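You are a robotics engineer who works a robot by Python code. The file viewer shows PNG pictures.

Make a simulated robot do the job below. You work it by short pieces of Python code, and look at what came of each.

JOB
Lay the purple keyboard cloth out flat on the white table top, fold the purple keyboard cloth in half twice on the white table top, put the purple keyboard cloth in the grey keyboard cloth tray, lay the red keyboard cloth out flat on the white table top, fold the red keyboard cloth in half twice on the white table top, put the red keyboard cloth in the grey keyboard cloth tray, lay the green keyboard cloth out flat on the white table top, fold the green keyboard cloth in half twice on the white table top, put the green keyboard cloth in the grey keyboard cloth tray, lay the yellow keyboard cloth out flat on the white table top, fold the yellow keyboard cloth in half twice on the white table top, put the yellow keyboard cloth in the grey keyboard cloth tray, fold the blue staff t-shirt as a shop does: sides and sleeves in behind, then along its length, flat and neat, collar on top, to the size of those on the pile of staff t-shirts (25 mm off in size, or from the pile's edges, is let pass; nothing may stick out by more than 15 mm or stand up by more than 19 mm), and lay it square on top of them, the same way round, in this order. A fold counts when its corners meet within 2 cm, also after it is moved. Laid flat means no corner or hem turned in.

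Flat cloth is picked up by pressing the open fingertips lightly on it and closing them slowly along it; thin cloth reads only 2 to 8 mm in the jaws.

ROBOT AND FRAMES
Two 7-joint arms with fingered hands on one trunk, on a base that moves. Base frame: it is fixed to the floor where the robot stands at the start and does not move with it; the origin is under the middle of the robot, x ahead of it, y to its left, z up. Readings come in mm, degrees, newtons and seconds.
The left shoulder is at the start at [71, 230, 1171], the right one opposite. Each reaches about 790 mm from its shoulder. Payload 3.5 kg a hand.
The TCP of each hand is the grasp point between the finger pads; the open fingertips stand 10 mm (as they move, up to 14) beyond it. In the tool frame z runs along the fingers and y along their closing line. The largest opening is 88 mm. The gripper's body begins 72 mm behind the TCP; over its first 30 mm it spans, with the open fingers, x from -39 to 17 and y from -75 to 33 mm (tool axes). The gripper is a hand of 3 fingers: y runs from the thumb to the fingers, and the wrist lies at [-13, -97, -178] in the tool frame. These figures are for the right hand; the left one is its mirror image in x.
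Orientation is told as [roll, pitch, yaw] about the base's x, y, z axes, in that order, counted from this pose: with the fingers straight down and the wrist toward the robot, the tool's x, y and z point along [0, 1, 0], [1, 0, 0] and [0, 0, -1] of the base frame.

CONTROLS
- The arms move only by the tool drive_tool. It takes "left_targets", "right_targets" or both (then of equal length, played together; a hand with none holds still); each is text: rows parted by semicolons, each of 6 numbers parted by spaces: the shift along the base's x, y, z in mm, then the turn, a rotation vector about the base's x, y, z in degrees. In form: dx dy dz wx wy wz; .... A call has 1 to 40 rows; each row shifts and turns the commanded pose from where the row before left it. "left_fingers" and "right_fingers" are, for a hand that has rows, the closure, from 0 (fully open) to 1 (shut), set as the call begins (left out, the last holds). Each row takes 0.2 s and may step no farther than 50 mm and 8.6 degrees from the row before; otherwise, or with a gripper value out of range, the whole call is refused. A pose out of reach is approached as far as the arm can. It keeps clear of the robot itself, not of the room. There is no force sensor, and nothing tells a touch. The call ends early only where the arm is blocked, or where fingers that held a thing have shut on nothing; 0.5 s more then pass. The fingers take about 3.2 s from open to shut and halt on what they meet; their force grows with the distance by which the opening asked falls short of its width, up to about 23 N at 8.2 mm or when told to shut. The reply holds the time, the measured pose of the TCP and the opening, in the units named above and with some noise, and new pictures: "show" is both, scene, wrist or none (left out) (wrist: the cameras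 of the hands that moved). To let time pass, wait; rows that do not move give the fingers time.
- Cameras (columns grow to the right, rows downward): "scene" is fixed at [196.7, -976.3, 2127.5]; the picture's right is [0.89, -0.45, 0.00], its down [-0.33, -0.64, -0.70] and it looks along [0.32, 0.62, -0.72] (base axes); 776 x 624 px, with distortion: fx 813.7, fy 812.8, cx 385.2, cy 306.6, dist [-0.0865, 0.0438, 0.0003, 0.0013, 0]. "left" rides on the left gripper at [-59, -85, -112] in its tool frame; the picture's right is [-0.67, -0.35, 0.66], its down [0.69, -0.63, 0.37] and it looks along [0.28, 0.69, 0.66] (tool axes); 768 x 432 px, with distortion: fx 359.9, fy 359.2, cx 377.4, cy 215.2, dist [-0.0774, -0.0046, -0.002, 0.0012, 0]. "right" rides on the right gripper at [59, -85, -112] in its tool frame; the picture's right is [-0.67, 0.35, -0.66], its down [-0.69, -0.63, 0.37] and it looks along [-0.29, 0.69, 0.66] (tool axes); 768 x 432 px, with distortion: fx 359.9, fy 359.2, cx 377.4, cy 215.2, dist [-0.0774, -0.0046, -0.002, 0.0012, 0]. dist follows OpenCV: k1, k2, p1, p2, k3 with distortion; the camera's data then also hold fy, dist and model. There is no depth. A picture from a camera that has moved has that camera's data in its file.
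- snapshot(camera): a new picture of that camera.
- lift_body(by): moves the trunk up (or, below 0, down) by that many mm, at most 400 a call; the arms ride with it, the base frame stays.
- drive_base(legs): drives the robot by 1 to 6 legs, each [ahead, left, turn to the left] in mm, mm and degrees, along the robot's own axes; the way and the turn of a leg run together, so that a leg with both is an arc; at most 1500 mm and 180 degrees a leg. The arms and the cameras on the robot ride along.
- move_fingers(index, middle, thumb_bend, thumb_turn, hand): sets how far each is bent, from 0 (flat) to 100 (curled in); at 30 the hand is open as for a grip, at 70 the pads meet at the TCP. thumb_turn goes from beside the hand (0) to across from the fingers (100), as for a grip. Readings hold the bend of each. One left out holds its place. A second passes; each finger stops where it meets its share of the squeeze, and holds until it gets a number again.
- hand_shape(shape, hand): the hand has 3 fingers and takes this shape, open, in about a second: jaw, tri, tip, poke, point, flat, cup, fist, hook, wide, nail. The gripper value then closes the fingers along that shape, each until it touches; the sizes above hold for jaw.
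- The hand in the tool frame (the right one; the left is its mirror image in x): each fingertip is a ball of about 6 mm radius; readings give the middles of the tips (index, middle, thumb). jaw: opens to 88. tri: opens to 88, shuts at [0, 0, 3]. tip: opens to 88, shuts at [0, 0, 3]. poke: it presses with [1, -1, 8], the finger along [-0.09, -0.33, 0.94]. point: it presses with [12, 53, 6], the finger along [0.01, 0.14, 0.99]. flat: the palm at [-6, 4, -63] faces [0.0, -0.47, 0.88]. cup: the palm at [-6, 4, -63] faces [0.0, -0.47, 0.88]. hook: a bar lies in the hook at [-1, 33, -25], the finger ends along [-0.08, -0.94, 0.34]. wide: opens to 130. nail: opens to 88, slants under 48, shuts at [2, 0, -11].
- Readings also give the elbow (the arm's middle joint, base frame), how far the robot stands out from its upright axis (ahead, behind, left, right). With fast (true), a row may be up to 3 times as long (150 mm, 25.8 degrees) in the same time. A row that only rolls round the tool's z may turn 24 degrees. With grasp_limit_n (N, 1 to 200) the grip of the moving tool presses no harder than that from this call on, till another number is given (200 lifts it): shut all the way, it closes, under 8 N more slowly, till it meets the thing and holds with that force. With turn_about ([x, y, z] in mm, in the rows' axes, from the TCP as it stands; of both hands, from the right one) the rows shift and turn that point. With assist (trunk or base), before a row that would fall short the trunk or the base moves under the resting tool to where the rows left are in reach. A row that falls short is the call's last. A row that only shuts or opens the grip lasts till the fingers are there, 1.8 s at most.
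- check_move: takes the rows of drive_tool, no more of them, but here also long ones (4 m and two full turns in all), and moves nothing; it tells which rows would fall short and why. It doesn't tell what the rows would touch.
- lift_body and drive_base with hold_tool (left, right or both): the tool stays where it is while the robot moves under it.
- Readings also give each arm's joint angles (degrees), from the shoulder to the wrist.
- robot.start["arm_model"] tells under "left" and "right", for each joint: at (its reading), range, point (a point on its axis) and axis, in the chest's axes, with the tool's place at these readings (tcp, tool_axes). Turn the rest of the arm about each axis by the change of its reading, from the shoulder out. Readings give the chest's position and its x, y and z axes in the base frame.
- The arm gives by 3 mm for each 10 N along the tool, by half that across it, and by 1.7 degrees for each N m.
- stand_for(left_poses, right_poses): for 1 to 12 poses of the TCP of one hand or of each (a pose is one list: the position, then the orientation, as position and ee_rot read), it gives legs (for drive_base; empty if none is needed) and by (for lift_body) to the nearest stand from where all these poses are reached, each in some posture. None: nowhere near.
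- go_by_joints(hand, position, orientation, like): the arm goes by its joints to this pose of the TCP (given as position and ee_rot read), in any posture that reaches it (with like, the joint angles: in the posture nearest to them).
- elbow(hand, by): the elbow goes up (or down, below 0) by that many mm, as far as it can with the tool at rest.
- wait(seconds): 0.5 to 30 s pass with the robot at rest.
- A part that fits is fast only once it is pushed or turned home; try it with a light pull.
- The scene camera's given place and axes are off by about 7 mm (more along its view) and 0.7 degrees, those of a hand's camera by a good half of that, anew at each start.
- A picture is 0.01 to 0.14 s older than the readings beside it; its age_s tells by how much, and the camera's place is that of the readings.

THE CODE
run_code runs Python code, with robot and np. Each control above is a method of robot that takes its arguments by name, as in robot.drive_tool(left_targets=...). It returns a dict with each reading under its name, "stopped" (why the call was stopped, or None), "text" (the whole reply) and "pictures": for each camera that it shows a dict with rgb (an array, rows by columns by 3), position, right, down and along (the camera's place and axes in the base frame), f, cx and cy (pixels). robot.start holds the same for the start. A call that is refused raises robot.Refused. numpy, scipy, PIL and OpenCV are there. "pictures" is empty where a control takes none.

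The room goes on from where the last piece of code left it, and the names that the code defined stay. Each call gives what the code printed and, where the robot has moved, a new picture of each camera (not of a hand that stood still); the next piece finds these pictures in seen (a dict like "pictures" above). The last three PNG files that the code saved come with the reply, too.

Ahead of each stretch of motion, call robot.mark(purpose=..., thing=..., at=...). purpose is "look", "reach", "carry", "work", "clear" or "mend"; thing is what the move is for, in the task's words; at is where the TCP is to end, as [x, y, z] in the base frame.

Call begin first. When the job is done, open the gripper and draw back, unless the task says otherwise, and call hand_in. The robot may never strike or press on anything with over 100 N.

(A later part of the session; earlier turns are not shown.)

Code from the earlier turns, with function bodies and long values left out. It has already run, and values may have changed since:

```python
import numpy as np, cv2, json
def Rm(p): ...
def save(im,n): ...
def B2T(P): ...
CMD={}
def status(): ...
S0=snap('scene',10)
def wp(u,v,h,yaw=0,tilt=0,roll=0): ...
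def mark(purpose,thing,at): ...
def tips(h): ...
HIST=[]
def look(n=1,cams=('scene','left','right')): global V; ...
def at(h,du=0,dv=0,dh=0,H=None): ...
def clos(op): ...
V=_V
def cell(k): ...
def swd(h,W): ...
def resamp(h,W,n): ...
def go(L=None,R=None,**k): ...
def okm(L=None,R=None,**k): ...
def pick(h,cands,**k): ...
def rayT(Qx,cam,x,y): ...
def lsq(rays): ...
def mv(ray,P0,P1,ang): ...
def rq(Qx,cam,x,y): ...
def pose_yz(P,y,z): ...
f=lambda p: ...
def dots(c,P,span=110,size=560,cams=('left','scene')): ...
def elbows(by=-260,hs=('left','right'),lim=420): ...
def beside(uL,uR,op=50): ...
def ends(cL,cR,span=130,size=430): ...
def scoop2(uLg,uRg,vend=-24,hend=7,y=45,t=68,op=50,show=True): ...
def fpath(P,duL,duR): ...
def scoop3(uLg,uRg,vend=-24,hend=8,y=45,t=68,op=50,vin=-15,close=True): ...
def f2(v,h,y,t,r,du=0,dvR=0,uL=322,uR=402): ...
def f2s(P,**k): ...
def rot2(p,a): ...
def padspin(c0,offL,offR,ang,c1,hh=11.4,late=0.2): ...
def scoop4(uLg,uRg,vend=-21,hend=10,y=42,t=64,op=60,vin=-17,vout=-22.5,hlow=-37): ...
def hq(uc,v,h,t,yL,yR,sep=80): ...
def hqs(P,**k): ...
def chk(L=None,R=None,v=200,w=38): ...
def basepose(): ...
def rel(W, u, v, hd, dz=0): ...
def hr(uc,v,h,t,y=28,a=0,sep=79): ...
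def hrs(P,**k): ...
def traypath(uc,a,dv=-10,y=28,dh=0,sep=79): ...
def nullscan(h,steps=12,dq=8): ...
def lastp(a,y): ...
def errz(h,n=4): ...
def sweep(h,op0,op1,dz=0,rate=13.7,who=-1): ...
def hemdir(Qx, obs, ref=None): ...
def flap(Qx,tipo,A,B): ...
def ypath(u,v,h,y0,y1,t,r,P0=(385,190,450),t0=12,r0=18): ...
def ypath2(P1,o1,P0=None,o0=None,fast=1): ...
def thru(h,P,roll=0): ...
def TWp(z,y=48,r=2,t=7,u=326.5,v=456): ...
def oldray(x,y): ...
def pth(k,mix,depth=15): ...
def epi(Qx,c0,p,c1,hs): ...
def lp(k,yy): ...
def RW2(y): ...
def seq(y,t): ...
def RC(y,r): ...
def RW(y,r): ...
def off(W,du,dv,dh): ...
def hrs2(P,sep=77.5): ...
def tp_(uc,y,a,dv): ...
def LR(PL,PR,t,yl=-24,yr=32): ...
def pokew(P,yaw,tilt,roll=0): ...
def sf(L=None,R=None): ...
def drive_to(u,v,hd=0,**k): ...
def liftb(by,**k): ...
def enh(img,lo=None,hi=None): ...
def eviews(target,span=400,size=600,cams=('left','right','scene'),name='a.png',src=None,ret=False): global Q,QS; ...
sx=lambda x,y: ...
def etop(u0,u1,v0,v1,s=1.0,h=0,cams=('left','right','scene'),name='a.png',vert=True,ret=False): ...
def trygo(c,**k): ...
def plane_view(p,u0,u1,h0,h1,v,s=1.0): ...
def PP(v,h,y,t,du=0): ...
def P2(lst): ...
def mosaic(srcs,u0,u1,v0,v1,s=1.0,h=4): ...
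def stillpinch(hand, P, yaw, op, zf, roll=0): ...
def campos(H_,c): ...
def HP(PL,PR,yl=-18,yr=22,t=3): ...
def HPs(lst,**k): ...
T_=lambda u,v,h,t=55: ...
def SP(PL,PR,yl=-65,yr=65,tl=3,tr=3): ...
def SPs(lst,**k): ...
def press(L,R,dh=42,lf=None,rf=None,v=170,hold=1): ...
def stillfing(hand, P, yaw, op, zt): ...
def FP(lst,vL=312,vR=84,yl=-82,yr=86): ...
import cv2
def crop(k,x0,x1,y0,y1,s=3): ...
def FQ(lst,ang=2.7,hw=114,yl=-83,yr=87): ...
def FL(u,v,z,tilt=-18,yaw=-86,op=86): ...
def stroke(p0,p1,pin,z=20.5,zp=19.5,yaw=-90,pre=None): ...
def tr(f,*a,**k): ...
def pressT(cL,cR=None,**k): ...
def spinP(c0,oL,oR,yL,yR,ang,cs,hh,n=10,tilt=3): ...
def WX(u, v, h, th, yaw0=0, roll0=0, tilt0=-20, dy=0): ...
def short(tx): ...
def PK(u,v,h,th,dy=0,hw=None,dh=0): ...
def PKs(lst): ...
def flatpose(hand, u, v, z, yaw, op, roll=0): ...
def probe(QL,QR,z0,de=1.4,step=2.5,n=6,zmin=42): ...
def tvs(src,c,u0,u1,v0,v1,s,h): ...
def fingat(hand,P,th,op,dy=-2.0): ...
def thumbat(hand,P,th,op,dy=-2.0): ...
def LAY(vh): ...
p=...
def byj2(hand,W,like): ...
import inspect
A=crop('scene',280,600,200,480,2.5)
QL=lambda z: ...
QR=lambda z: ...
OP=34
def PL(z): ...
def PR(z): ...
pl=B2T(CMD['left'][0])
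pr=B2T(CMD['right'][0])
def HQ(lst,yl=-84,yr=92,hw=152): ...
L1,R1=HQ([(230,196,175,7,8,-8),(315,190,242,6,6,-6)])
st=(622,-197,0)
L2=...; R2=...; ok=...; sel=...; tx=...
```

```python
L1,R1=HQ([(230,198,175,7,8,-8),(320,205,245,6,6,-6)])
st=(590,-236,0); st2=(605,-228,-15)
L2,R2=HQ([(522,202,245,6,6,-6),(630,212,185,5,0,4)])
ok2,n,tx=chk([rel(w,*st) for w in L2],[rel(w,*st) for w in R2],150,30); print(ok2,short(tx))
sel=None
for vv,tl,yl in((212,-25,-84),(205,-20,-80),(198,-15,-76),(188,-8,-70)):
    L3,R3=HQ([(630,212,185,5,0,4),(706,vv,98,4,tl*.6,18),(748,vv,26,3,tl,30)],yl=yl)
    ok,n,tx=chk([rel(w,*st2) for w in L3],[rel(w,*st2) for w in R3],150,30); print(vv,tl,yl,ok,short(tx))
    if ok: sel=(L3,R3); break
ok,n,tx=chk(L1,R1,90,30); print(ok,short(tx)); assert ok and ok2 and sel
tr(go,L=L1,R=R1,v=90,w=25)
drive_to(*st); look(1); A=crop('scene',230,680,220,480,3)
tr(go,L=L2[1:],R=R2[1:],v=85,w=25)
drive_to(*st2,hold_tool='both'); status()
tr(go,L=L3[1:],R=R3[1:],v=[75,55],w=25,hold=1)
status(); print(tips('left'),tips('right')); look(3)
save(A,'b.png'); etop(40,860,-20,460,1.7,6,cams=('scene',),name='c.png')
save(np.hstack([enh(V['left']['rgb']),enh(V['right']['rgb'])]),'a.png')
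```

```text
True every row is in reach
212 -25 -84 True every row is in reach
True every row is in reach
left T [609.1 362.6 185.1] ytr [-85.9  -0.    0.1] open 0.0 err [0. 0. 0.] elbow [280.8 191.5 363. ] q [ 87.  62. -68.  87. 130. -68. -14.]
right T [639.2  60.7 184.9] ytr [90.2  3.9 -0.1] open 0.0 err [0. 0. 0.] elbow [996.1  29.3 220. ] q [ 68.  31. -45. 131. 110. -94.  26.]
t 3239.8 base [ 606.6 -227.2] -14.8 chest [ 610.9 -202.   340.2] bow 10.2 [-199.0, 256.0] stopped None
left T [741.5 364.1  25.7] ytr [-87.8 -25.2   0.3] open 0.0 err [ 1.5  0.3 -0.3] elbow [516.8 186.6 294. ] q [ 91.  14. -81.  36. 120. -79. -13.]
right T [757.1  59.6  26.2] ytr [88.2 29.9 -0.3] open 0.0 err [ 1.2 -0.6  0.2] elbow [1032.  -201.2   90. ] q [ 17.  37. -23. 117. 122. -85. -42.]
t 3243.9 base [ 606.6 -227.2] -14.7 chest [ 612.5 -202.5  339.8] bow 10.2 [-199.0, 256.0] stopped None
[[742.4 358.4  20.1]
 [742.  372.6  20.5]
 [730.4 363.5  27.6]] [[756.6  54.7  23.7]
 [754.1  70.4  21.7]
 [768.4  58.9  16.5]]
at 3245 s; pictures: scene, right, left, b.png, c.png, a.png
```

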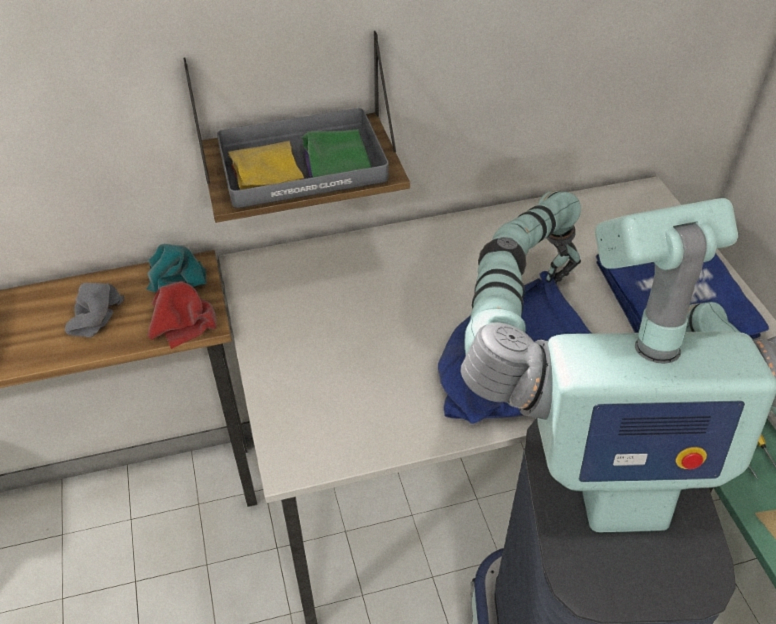

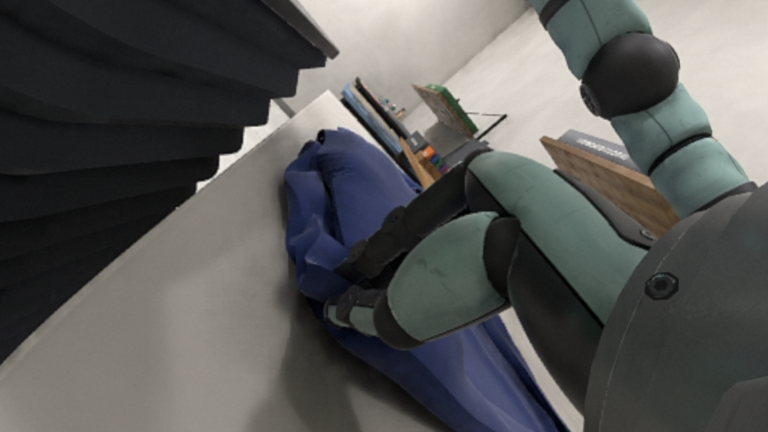

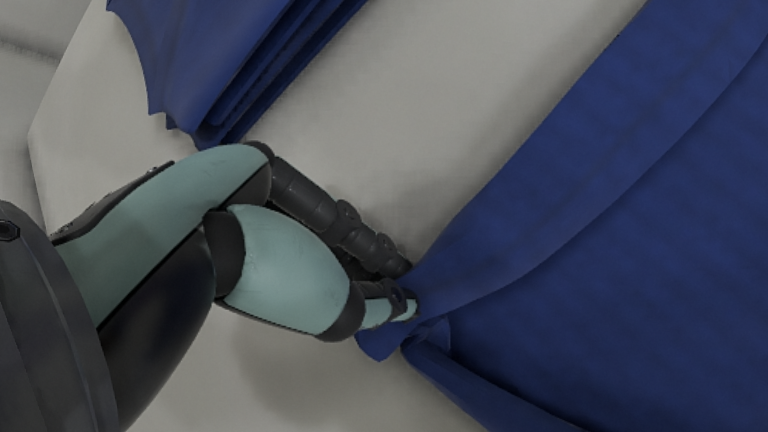

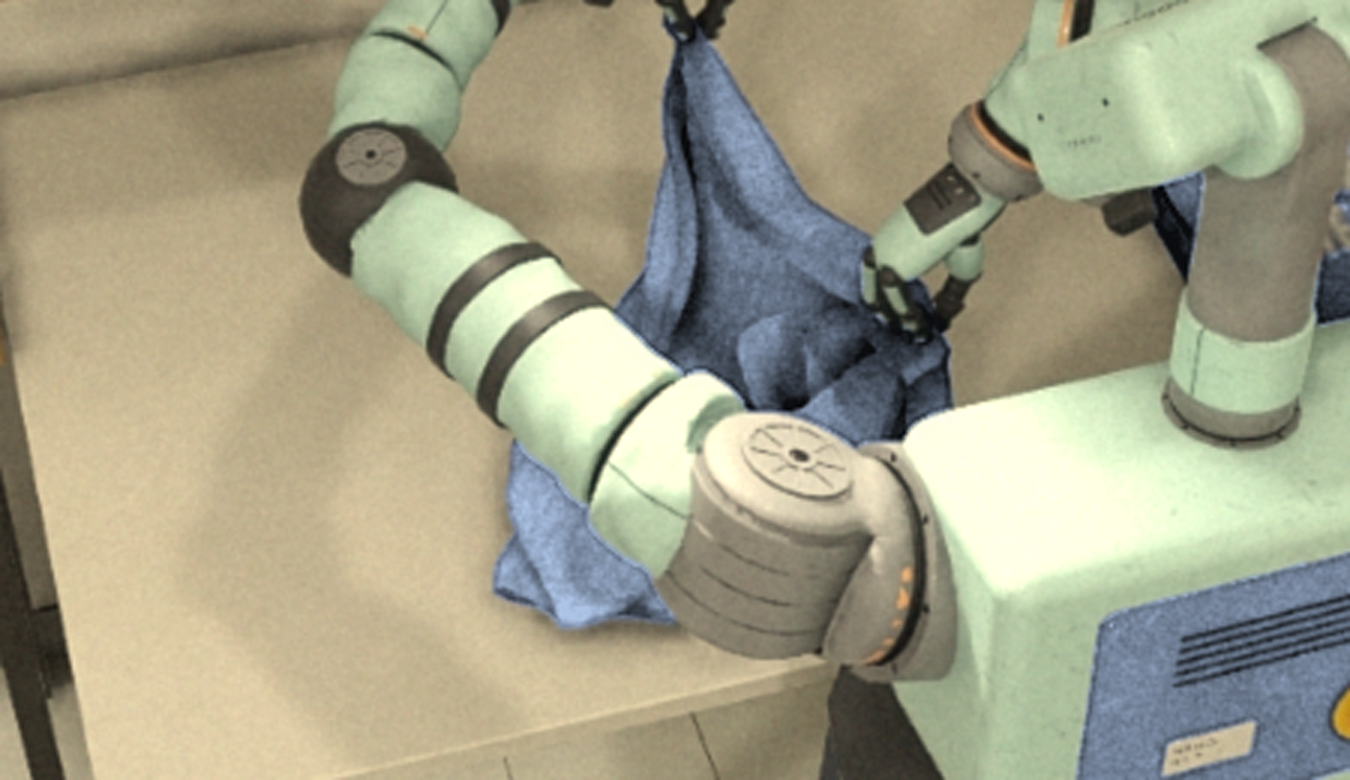

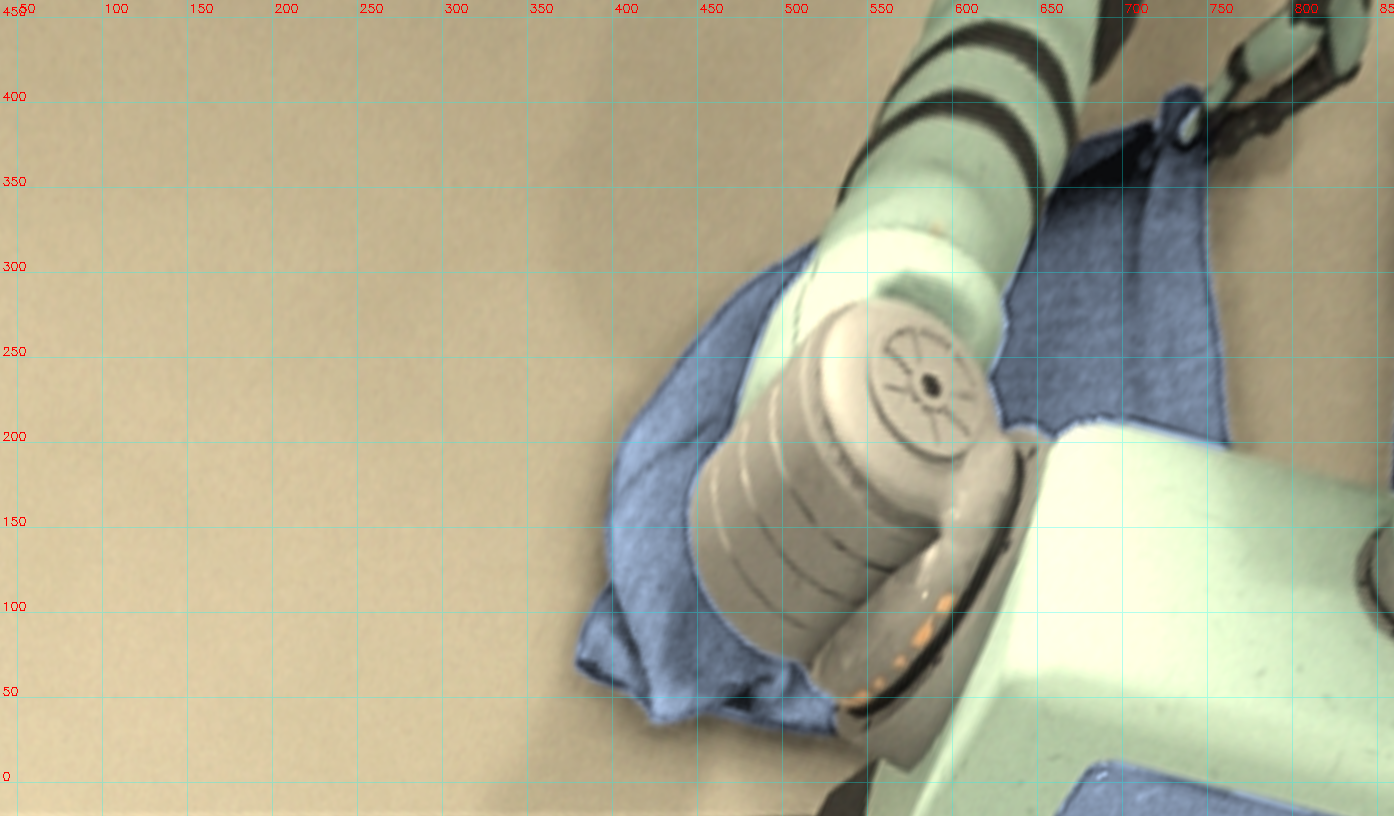

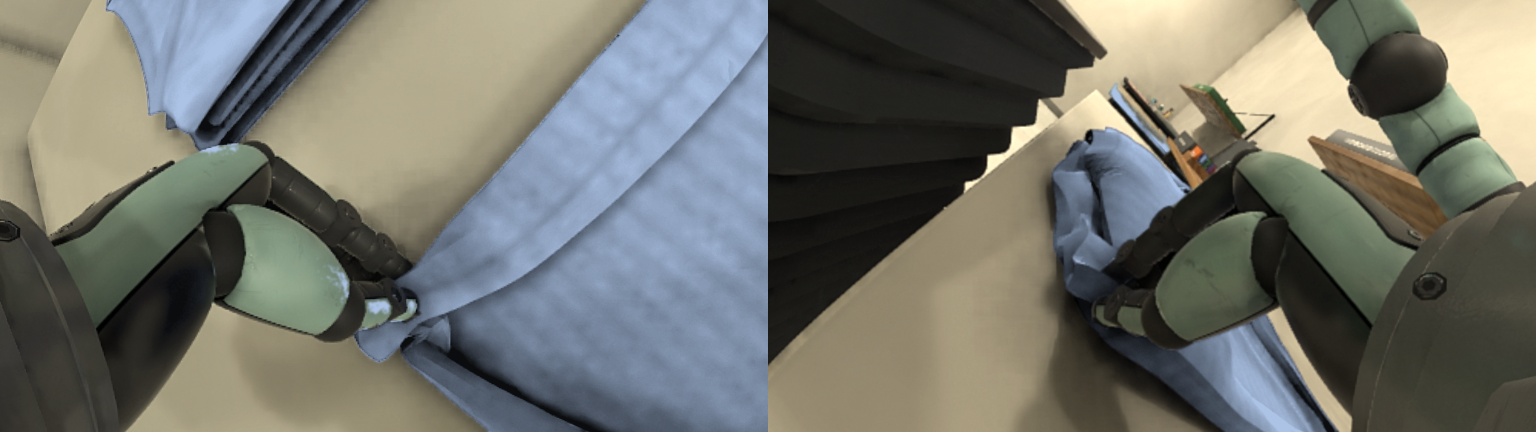

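```python
print(inspect.currentframe().f_code.co_filename); status()
mark('mend','blue staff t-shirt',(540,55,720))
L1,R1=HQ([(715,212,98,4,-15,18),(635,212,200,4,0,4),(560,208,310,3,0,0),(530,205,400,2,0,0)])
ok,n,tx=chk(L1,R1,110,30); print(ok,short(tx)); assert ok
tr(go,L=L1,R=R1,v=110,w=25); look(1); A=crop('scene',330,690,60,460,2.2)
liftb(250); status()
c=[HQ([(528,205,h,2,t,-t)]) for h,t in((735,0),(735,15),(710,10),(690,10))]
tr(trygo,c,v=90,hold=4)
status(); print(tips('left'),tips('right')); look(3)
save(np.hstack([A,crop('scene',330,690,60,460,2.2)]),'b.png')
save(np.hstack([enh(V['left']['rgb']),enh(V['right']['rgb'])]),'a.png')
```

```text
code878
left T [741.5 364.1  25.7] ytr [-87.8 -25.2   0.3] open 0.0 err [ 1.5  0.3 -0.3] elbow [516.8 186.6 294. ] q [ 91.  14. -81.  36. 120. -79. -13.]
right T [757.1  59.6  26.2] ytr [88.2 29.9 -0.3] open 0.0 err [ 1.2 -0.6  0.2] elbow [1032.  -201.2   90. ] q [ 17.  37. -23. 117. 122. -85. -42.]
t 3243.9 base [ 606.6 -227.2] -14.7 chest [ 612.5 -202.5  339.8] bow 10.2 [-199.0, 256.0] stopped None
True every row is in reach
left T [525.1 357.9 648. ] ytr [-88.9  -0.    0.3] open 0.0 err [0. 0. 0.] elbow [308.8 145.2 685. ] q [  91.   53.  -46.   55.  149. -118.   -4.]
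right T [535.5  53.7 648.1] ytr [87.1 -0.1  0. ] open 0.0 err [0. 0. 0.] elbow [899.5  17.2 729. ] q [107.  26. -52.  98. 137. -84.  24.]
t 3255.2 base [ 606.6 -227.2] -14.7 chest [ 596.6 -252.1  594.3] bow 0.2 [-449.0, 6.0] stopped None
left T [523.3 355.4 736.5] ytr [-88.9  -0.1  -0.2] open 0.0 err [ 0.6 -1.5  1.5] elbow [375.7 128.5 758. ] q [ 109.   44.  -49.   26.  159. -137.   -1.]
right T [533.5  52.5 736.5] ytr [87.1 -0.1  0. ] open 0.0 err [ 0.2 -0.6  1.5] elbow [877.3  -3.7 780. ] q [118.  26. -49.  84. 150. -94.  24.]
t 3258.4 base [ 606.6 -227.2] -14.7 chest [ 596.8 -252.6  594.1] bow 0.2 [-449.0, 6.0] stopped None
[[526.4 349.7 731.8]
 [527.1 363.2 732.7]
 [512.8 355.  733.8]] [[535.1  46.6 733.9]
 [534.3  62.8 732.7]
 [548.1  52.8 733.6]]
at 3259 s; pictures: scene, right, left, b.png, a.png
```

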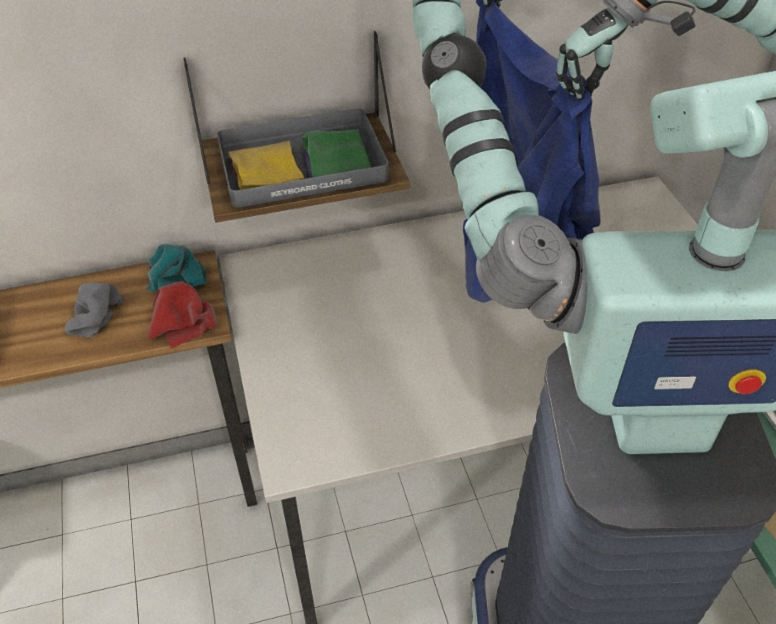

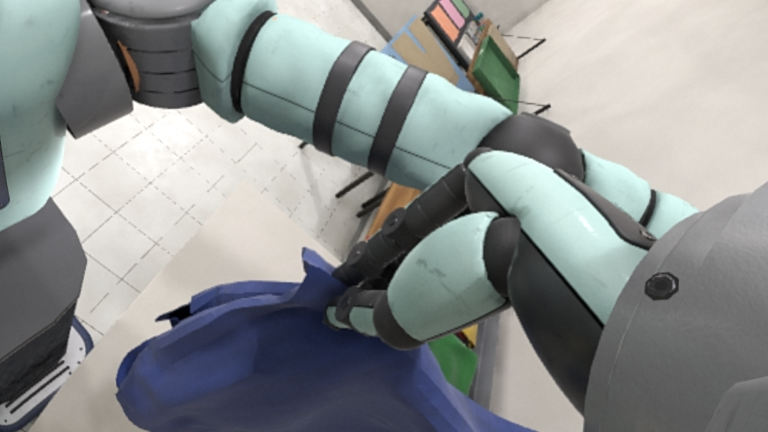

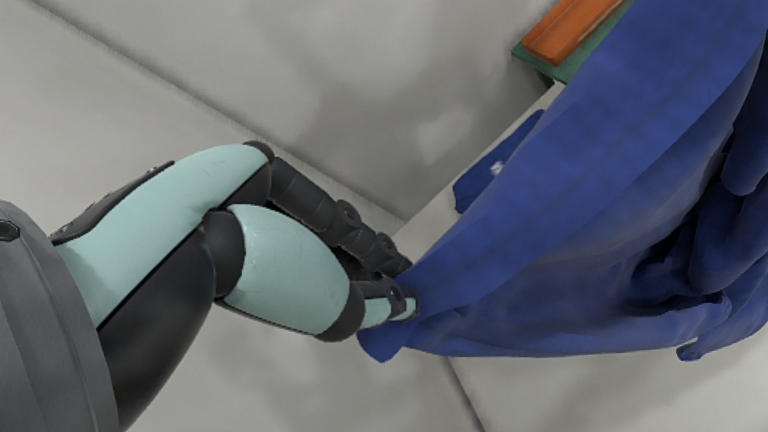

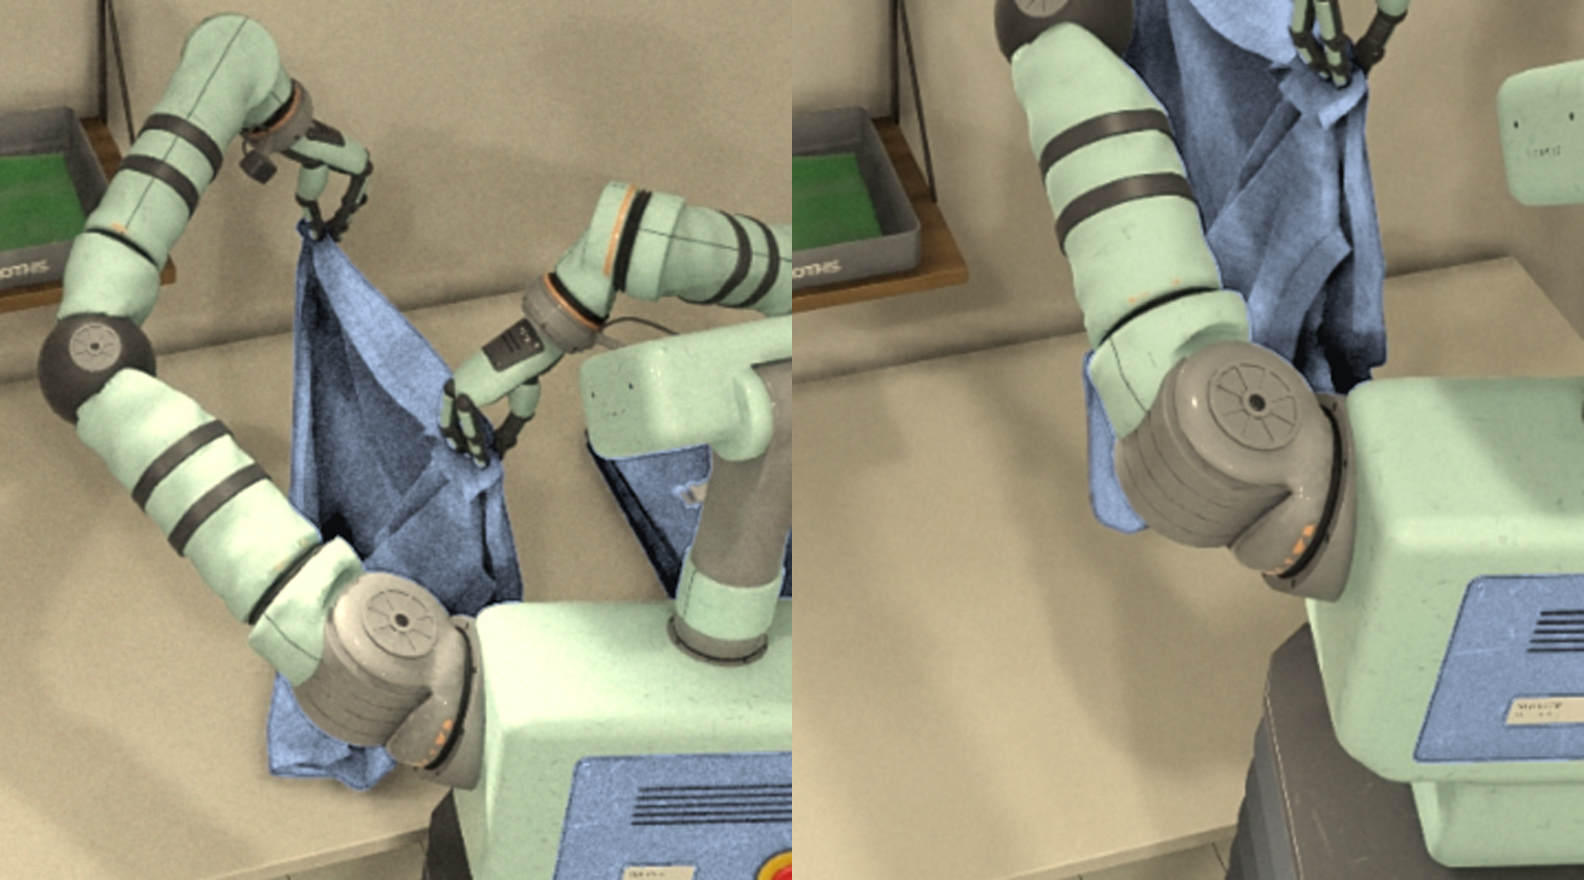

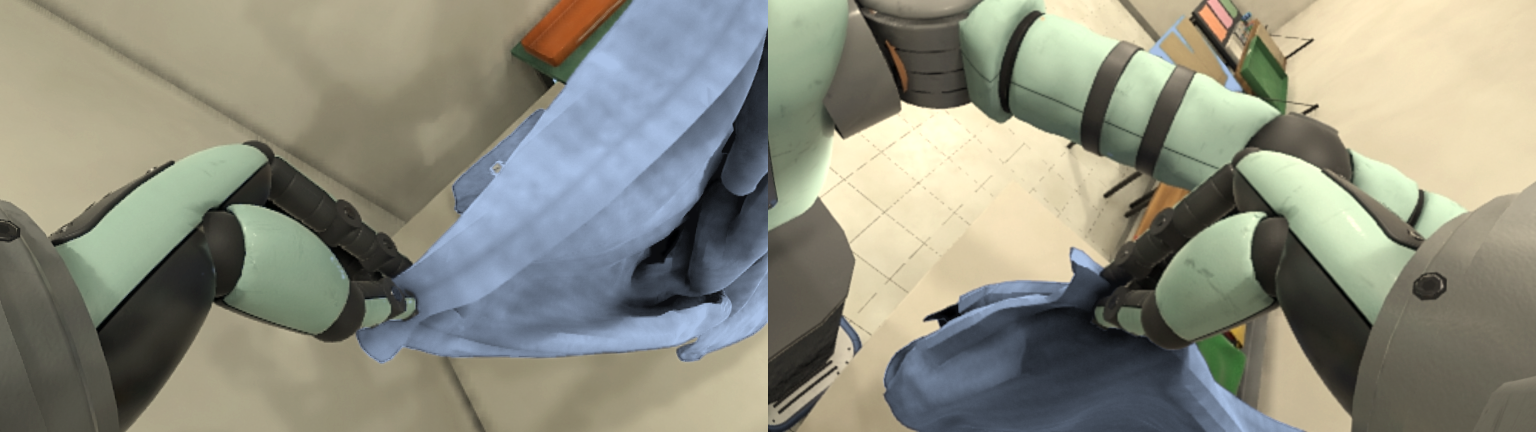

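```python
import re
out=[]
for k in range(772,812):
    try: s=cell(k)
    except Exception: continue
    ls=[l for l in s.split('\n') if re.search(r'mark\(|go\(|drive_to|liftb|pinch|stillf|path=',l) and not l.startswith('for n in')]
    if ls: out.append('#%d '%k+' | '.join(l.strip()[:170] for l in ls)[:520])
print('\n'.join(out)[:15000])
print(len(HIST))
p=S0['pictures']['scene'] if 'pictures' in S0 else S0['scene']
save(cv2.resize(p['rgb'],None,fx=1.5,fy=1.5),'a.png')
```

```text
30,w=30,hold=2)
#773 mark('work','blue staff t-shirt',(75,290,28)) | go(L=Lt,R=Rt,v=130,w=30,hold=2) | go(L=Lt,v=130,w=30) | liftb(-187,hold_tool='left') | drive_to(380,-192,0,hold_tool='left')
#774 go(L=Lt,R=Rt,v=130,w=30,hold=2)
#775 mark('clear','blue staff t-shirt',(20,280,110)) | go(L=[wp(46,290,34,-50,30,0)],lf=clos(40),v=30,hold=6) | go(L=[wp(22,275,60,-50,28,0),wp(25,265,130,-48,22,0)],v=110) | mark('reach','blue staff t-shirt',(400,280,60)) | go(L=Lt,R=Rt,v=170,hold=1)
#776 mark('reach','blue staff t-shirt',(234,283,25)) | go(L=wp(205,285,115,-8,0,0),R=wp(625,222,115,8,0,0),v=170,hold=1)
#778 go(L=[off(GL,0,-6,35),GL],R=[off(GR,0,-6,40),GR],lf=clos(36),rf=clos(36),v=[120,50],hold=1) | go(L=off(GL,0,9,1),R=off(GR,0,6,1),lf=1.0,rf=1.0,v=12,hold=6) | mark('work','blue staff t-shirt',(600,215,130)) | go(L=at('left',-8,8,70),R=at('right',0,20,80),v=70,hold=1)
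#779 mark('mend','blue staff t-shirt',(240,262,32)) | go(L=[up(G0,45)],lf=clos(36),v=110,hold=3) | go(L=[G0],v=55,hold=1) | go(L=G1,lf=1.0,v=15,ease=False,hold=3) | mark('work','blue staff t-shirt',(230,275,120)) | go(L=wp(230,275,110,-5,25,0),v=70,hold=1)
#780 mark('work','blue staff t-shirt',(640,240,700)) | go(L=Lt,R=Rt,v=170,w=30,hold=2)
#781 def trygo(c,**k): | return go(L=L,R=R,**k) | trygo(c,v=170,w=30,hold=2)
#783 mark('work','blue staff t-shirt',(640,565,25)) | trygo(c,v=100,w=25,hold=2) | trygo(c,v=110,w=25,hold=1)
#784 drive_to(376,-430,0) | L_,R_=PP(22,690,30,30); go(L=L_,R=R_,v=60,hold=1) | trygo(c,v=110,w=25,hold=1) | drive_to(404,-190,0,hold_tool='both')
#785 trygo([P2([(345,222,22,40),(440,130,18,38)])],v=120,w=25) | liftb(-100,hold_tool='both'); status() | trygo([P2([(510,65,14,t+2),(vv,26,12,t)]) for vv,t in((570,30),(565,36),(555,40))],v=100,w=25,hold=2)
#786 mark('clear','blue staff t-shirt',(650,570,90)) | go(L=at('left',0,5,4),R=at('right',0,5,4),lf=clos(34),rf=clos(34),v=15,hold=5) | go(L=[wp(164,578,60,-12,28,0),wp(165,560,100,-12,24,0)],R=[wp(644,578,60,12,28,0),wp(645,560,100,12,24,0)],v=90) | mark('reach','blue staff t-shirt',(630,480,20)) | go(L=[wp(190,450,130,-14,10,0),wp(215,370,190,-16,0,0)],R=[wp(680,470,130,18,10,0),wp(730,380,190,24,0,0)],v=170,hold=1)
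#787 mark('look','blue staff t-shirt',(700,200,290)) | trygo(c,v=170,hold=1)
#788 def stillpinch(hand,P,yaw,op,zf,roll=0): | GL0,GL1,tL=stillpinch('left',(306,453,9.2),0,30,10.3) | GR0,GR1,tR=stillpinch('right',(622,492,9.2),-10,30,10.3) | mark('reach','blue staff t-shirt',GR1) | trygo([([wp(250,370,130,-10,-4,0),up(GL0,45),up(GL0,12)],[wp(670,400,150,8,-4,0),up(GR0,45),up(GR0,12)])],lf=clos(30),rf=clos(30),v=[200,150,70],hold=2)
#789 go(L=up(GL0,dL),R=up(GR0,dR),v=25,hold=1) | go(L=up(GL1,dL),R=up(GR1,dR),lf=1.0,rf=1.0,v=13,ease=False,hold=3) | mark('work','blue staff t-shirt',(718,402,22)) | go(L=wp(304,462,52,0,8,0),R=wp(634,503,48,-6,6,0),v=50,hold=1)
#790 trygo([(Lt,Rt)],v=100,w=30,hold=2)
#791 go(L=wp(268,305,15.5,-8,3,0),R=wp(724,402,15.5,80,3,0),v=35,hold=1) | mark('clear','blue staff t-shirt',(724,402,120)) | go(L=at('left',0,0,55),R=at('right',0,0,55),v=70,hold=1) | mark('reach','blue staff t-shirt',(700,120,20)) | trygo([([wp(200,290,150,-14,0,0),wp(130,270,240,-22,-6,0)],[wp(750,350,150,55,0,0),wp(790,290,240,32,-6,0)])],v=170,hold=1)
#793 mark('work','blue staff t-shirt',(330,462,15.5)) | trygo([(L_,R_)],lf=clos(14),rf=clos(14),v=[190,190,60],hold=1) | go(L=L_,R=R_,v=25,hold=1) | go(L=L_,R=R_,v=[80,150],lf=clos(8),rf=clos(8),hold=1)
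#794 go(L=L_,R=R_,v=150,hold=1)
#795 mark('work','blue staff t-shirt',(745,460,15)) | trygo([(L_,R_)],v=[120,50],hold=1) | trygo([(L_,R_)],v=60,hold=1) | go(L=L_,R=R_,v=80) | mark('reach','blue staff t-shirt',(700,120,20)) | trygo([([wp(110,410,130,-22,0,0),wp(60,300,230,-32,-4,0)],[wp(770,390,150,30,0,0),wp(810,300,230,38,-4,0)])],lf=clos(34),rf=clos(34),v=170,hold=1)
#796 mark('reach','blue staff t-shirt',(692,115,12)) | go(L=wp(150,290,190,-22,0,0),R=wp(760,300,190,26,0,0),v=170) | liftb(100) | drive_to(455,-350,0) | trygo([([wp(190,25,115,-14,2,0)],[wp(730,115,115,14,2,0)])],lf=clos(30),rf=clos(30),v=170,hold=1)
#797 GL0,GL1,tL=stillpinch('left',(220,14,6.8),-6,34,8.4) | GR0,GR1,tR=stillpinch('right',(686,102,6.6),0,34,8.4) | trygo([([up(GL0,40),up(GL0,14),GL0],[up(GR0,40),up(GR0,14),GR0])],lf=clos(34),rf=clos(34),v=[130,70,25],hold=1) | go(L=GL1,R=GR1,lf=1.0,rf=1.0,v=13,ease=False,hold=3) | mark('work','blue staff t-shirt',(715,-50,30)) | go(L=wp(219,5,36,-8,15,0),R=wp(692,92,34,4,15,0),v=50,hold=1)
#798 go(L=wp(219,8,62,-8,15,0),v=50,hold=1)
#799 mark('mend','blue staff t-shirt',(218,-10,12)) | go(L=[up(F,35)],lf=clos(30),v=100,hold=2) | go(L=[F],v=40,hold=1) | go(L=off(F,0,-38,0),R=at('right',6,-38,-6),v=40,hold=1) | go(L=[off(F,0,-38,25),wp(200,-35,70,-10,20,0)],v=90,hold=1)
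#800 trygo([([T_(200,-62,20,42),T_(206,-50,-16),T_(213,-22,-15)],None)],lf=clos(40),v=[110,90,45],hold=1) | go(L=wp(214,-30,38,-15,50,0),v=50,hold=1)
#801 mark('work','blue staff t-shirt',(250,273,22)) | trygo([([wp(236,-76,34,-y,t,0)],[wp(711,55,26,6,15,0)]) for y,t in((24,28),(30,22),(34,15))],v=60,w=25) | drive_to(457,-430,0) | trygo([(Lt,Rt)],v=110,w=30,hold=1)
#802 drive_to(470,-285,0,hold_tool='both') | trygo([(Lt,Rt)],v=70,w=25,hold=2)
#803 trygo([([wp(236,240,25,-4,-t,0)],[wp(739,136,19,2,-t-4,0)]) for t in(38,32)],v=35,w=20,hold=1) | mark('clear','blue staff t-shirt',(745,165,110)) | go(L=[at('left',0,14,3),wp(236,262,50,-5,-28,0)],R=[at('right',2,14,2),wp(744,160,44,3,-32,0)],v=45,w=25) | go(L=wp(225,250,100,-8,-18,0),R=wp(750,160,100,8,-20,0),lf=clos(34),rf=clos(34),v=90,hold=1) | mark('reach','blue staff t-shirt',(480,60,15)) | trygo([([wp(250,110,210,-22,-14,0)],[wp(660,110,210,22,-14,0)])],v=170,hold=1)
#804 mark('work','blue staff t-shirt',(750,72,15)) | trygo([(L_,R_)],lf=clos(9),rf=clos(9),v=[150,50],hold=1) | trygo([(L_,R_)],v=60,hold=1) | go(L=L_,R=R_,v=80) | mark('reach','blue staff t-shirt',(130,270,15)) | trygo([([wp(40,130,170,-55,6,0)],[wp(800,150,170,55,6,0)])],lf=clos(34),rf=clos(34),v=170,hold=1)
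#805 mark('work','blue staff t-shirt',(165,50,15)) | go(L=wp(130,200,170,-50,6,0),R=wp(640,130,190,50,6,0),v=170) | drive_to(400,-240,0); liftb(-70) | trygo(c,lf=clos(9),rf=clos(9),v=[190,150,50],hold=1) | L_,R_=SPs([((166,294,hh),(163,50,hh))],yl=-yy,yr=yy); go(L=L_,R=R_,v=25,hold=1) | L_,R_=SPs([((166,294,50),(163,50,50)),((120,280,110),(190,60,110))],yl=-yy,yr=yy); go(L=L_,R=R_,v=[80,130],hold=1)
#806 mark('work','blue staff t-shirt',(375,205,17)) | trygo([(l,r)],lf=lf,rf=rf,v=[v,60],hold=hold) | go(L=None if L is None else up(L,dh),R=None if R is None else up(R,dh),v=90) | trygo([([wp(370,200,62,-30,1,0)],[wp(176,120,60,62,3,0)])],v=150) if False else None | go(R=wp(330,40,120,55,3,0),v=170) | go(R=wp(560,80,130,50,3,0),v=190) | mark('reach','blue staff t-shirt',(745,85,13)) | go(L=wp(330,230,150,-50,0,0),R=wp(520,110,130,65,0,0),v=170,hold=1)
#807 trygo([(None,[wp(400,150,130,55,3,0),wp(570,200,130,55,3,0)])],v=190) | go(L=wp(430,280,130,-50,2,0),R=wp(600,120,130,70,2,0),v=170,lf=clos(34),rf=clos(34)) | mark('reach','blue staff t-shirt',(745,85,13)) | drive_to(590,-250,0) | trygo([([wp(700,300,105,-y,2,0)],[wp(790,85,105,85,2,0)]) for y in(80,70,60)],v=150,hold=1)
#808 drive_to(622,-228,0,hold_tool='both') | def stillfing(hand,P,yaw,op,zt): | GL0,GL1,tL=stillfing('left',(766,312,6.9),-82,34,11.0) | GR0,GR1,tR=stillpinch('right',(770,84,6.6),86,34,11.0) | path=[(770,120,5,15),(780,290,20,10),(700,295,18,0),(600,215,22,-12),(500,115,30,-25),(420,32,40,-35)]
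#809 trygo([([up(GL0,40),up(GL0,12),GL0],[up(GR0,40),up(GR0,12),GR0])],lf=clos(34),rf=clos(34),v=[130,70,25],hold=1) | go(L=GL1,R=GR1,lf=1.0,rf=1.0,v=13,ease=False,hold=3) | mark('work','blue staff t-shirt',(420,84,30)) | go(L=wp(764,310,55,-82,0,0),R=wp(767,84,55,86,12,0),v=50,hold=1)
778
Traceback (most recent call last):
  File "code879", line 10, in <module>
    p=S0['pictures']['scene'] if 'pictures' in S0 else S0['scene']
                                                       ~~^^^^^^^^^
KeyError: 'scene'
at 3259 s; pictures: none, as the robot has not moved
```

```python
out=[]
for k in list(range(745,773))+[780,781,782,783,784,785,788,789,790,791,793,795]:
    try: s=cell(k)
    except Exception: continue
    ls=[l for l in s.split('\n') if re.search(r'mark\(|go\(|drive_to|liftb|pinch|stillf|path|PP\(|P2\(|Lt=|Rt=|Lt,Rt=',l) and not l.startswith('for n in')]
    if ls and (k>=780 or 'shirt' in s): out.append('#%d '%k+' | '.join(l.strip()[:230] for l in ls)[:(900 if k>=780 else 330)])
print('\n'.join(out)[:14000])
idx=[i for i in range(655,722) if 'scene' in HIST[i]]
idx=idx[::2][:36]; ims=[]
for i in idx:
    im=cv2.resize(HIST[i]['scene']['rgb'][120:520,170:770],(300,200),interpolation=cv2.INTER_AREA).copy(); cv2.putText(im,str(i),(3,16),0,0.55,(255,0,0),2); ims.append(im)
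while len(ims)%6: ims.append(ims[0]*0)
save(np.vstack([np.hstack(ims[i:i+6]) for i in range(0,len(ims),6)]),'a.png')
```

```text
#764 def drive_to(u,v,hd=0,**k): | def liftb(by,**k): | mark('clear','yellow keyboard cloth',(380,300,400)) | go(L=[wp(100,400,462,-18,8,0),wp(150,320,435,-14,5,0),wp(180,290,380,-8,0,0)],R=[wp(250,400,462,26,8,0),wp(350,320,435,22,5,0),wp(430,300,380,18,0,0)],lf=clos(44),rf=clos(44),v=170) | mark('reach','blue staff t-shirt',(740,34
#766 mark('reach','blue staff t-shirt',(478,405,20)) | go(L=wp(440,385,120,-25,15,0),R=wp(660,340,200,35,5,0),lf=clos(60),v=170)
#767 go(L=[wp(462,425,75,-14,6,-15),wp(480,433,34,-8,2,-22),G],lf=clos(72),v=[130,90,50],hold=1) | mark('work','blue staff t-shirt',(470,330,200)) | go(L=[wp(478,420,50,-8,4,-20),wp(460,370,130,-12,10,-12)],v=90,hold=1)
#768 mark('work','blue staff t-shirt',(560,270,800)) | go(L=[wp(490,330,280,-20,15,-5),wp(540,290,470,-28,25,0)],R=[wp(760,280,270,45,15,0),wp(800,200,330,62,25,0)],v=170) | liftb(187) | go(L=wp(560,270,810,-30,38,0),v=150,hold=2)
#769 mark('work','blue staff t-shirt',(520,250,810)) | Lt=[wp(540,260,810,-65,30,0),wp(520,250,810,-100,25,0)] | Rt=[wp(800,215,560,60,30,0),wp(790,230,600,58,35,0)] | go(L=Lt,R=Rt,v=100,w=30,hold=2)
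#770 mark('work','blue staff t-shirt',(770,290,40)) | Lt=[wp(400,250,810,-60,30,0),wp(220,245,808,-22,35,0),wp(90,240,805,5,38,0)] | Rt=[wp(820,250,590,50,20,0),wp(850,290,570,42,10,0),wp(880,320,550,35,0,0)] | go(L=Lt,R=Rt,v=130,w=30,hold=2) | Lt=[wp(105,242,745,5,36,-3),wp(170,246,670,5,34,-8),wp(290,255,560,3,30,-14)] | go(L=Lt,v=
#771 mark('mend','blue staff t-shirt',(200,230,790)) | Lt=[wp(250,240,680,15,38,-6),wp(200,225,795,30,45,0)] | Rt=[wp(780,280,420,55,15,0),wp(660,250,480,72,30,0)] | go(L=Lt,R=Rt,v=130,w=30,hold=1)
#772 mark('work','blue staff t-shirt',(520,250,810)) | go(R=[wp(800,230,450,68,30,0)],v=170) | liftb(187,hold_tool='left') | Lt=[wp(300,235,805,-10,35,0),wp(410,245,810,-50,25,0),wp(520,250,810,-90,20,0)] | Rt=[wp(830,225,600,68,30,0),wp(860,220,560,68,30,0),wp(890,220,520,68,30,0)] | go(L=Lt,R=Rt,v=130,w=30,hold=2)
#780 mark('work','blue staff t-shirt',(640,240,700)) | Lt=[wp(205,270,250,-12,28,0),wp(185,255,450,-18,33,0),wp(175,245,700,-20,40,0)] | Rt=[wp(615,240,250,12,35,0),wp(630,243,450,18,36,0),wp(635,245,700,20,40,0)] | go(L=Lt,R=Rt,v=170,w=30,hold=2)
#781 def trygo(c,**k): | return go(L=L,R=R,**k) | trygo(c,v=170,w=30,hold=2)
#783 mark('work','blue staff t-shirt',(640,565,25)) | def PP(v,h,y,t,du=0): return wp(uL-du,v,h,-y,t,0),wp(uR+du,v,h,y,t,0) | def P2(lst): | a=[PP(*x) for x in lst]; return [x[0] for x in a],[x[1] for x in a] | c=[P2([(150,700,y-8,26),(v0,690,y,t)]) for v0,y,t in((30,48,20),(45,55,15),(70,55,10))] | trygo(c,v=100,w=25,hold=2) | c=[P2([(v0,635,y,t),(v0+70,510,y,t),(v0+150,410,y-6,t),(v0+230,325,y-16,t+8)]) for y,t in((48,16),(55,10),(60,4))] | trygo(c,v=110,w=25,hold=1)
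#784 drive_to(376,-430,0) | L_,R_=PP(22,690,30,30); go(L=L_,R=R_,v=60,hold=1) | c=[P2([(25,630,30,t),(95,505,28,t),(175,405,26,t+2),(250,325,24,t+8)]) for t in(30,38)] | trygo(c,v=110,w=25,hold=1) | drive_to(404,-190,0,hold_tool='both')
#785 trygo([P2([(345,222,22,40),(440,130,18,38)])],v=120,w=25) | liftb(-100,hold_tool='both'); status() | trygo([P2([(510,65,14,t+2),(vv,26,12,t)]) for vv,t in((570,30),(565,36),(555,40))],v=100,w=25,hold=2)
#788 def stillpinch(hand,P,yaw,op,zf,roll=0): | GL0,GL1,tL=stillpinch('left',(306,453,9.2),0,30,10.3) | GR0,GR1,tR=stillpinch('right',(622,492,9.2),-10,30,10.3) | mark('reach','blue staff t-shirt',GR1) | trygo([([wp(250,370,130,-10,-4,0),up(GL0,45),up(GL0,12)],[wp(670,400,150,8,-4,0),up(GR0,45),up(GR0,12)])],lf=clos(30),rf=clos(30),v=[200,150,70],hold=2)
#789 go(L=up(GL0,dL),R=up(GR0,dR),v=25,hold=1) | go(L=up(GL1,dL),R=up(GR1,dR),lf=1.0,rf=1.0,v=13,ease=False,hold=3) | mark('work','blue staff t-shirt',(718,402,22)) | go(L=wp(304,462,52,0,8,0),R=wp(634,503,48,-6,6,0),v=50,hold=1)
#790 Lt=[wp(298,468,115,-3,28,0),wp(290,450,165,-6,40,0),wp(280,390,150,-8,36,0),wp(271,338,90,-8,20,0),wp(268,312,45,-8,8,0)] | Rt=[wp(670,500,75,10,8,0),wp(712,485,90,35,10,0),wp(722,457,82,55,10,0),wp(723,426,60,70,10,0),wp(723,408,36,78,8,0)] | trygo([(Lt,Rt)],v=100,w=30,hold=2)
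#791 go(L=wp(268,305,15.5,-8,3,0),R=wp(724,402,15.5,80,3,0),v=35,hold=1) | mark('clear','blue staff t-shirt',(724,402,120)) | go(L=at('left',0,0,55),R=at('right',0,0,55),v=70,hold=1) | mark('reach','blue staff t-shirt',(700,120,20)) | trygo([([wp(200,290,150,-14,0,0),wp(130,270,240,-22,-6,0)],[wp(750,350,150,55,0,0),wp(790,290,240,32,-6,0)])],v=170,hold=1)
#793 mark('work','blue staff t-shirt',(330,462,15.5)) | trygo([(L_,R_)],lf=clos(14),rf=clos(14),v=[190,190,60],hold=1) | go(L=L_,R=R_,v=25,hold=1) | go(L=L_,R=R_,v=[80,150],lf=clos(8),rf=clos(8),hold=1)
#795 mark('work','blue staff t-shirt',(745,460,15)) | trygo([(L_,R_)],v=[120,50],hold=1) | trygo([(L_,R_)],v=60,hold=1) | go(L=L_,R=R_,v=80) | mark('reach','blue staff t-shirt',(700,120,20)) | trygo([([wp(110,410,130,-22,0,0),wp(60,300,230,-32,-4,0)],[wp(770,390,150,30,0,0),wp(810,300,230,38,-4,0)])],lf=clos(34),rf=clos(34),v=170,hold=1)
at 3259 s; pictures: a.png
```

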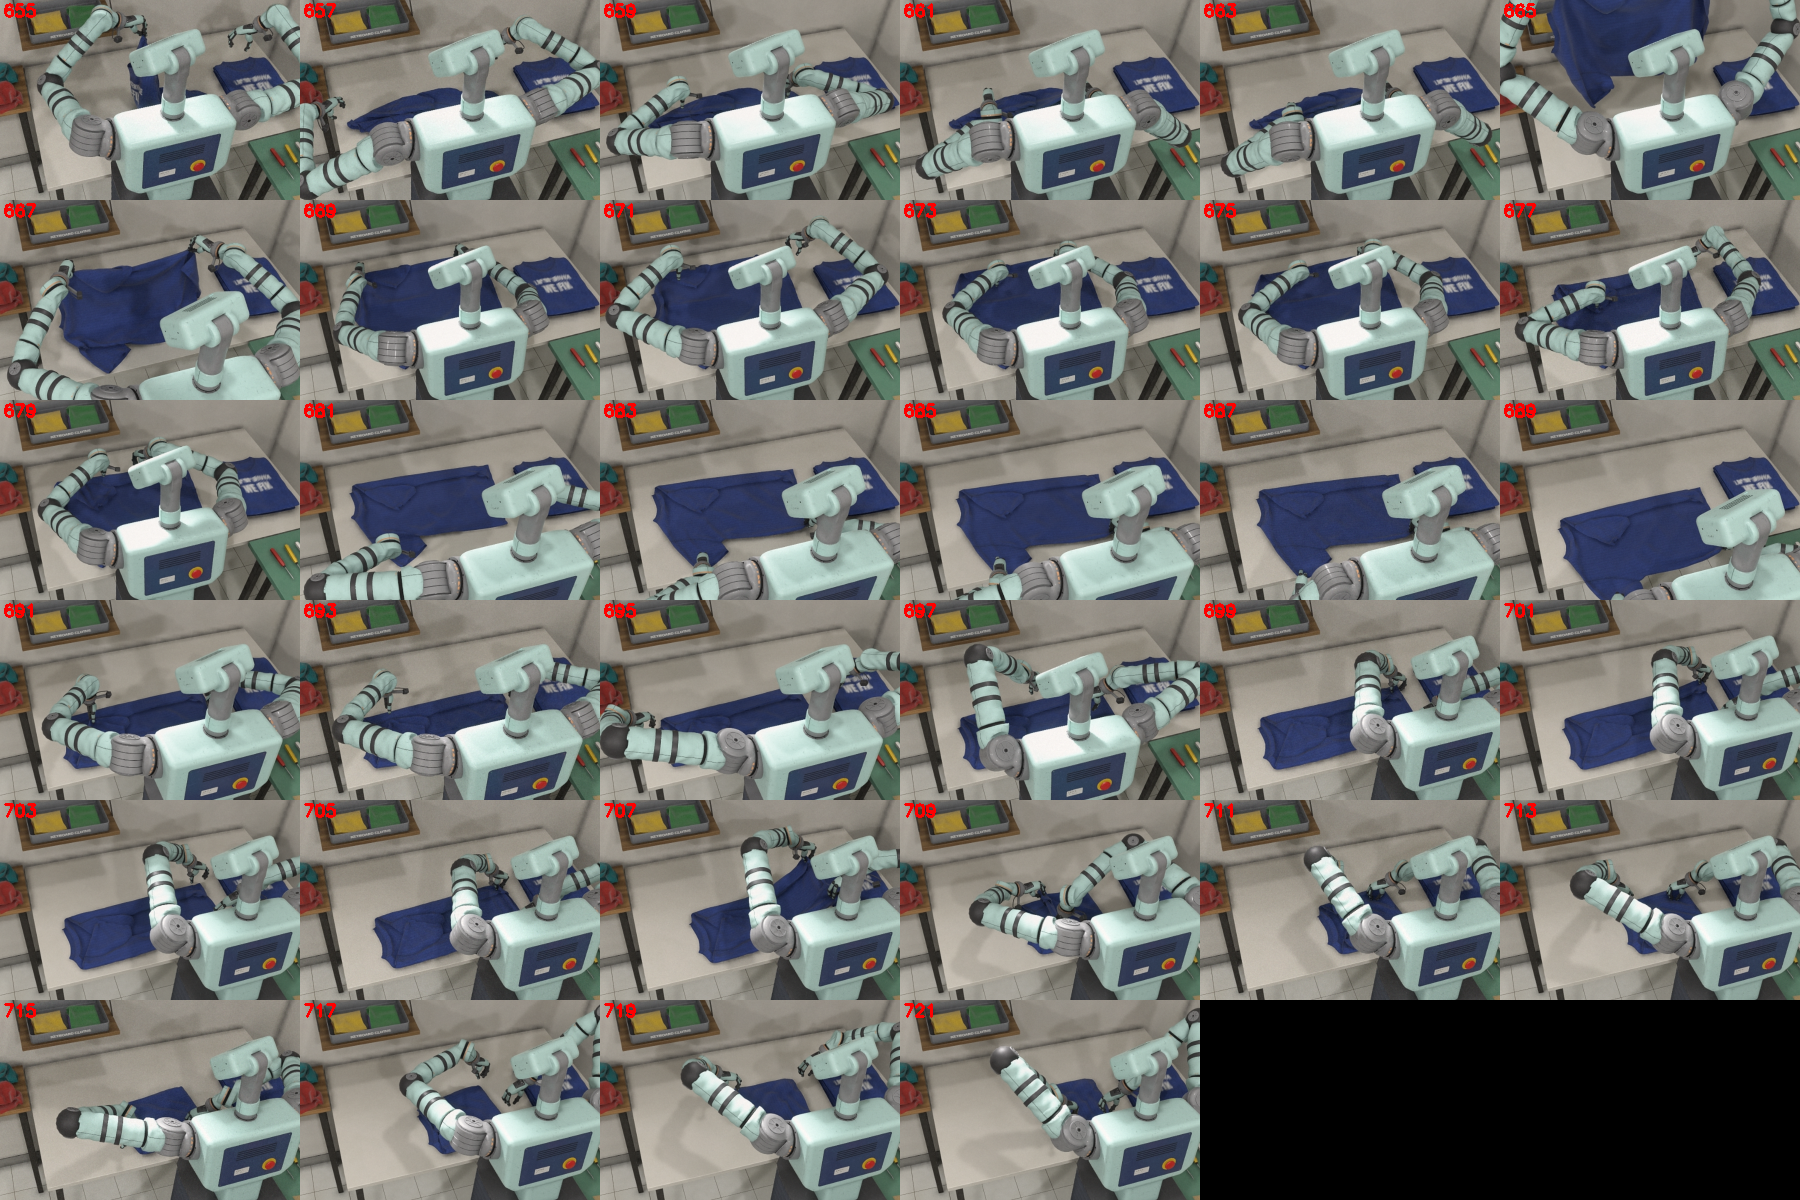

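```python
mark('mend','blue staff t-shirt',(757,60,26))
trygo([HQ([(u,205,735,2,0,0)]) for u in(425,450,480)],v=110,hold=1)
liftb(-250); status(); u0=(B2T(CMD['left'][0])[0]+B2T(CMD['right'][0])[0])/2
trygo([HQ([(u0+70,207,400,2,0,0),(590,210,300,3,0,0),(665,212,190,4,-5,8),(720,212,95,4,-15,20),(746,212,24,3,-25,30)])],v=[110,110,110,90,55],w=25,hold=1)
mark('clear','blue staff t-shirt',(790,70,130))
tr(go,L=at('left',6,0,4),R=at('right',8,0,8),lf=clos(34),rf=clos(34),v=10,ease=False,hold=2)
trygo([([at('left',14,0,22),wp(735,355,110,-80,-10,0)],[at('right',18,0,22),wp(775,75,120,80,15,0)])],v=90)
mark('reach','blue staff t-shirt',(720,340,20))
trygo([([wp(520,300,210,-55,0,0),wp(ul,230,215,yl,-8,0)],[wp(790,130,200,60,5,0),wp(770,190,215,45,-4,0)]) for ul,yl in((400,-45),(420,-35))],v=170,hold=1)
status(); look(3)
save(np.hstack([etop(340,820,-20,440,1.85,20,cams=(c,),ret=True) for c in('left','right')]),'a.png')
save(np.hstack([enh(V['left']['rgb']),enh(V['right']['rgb'])]),'b.png')
```

```text
left T [420.2 355.8 704.3] ytr [-88.9  -0.1  -0.2] open 0.0 err [0. 0. 0.] elbow [335.1 127.2 721. ] q [ 106.   50.  -31.   23.  164. -164.   13.]
right T [430.3  51.8 703.7] ytr [87.1 -0.  -0.1] open 0.0 err [0. 0. 0.] elbow [778.9 -12.  758. ] q [127.  10. -51.  65. 147. -92.  21.]
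t 3262.2 base [ 606.6 -227.1] -14.7 chest [ 596.1 -251.6  561.9] bow 0.4 [-416.0, 39.0] stopped None
0 left hand would fall short: row 29, 30, 31, 32, 33, 34, 35, 36, 37, 38, 39, 40 (row 29: the arm is stretched; short by 9.0 mm and 1.0 degrees; the last pose is in reach with the trunk moved by -300.0 mm; with assist the robot looks for a place from which the r
Traceback (most recent call last):
  File "code881", line 4, in <module>
    trygo([HQ([(u0+70,207,400,2,0,0),(590,210,300,3,0,0),(665,212,190,4,-5,8),(720,212,95,4,-15,20),(746,212,24,3,-25,30)])],v=[110,110,110,90,55],w=25,hold=1)
    ~~~~~^^^^^^^^^^^^^^^^^^^^^^^^^^^^^^^^^^^^^^^^^^^^^^^^^^^^^^^^^^^^^^^^^^^^^^^^^^^^^^^^^^^^^^^^^^^^^^^^^^^^^^^^^^^^^^^^^^^^^^^^^^^^^^^^^^^^^^^^^^^^^^^^^^^^^^
  File "code781", line 8, in trygo
    raise RuntimeError('none in reach')
RuntimeError: none in reach
at 3262 s; pictures: scene, right, left
```

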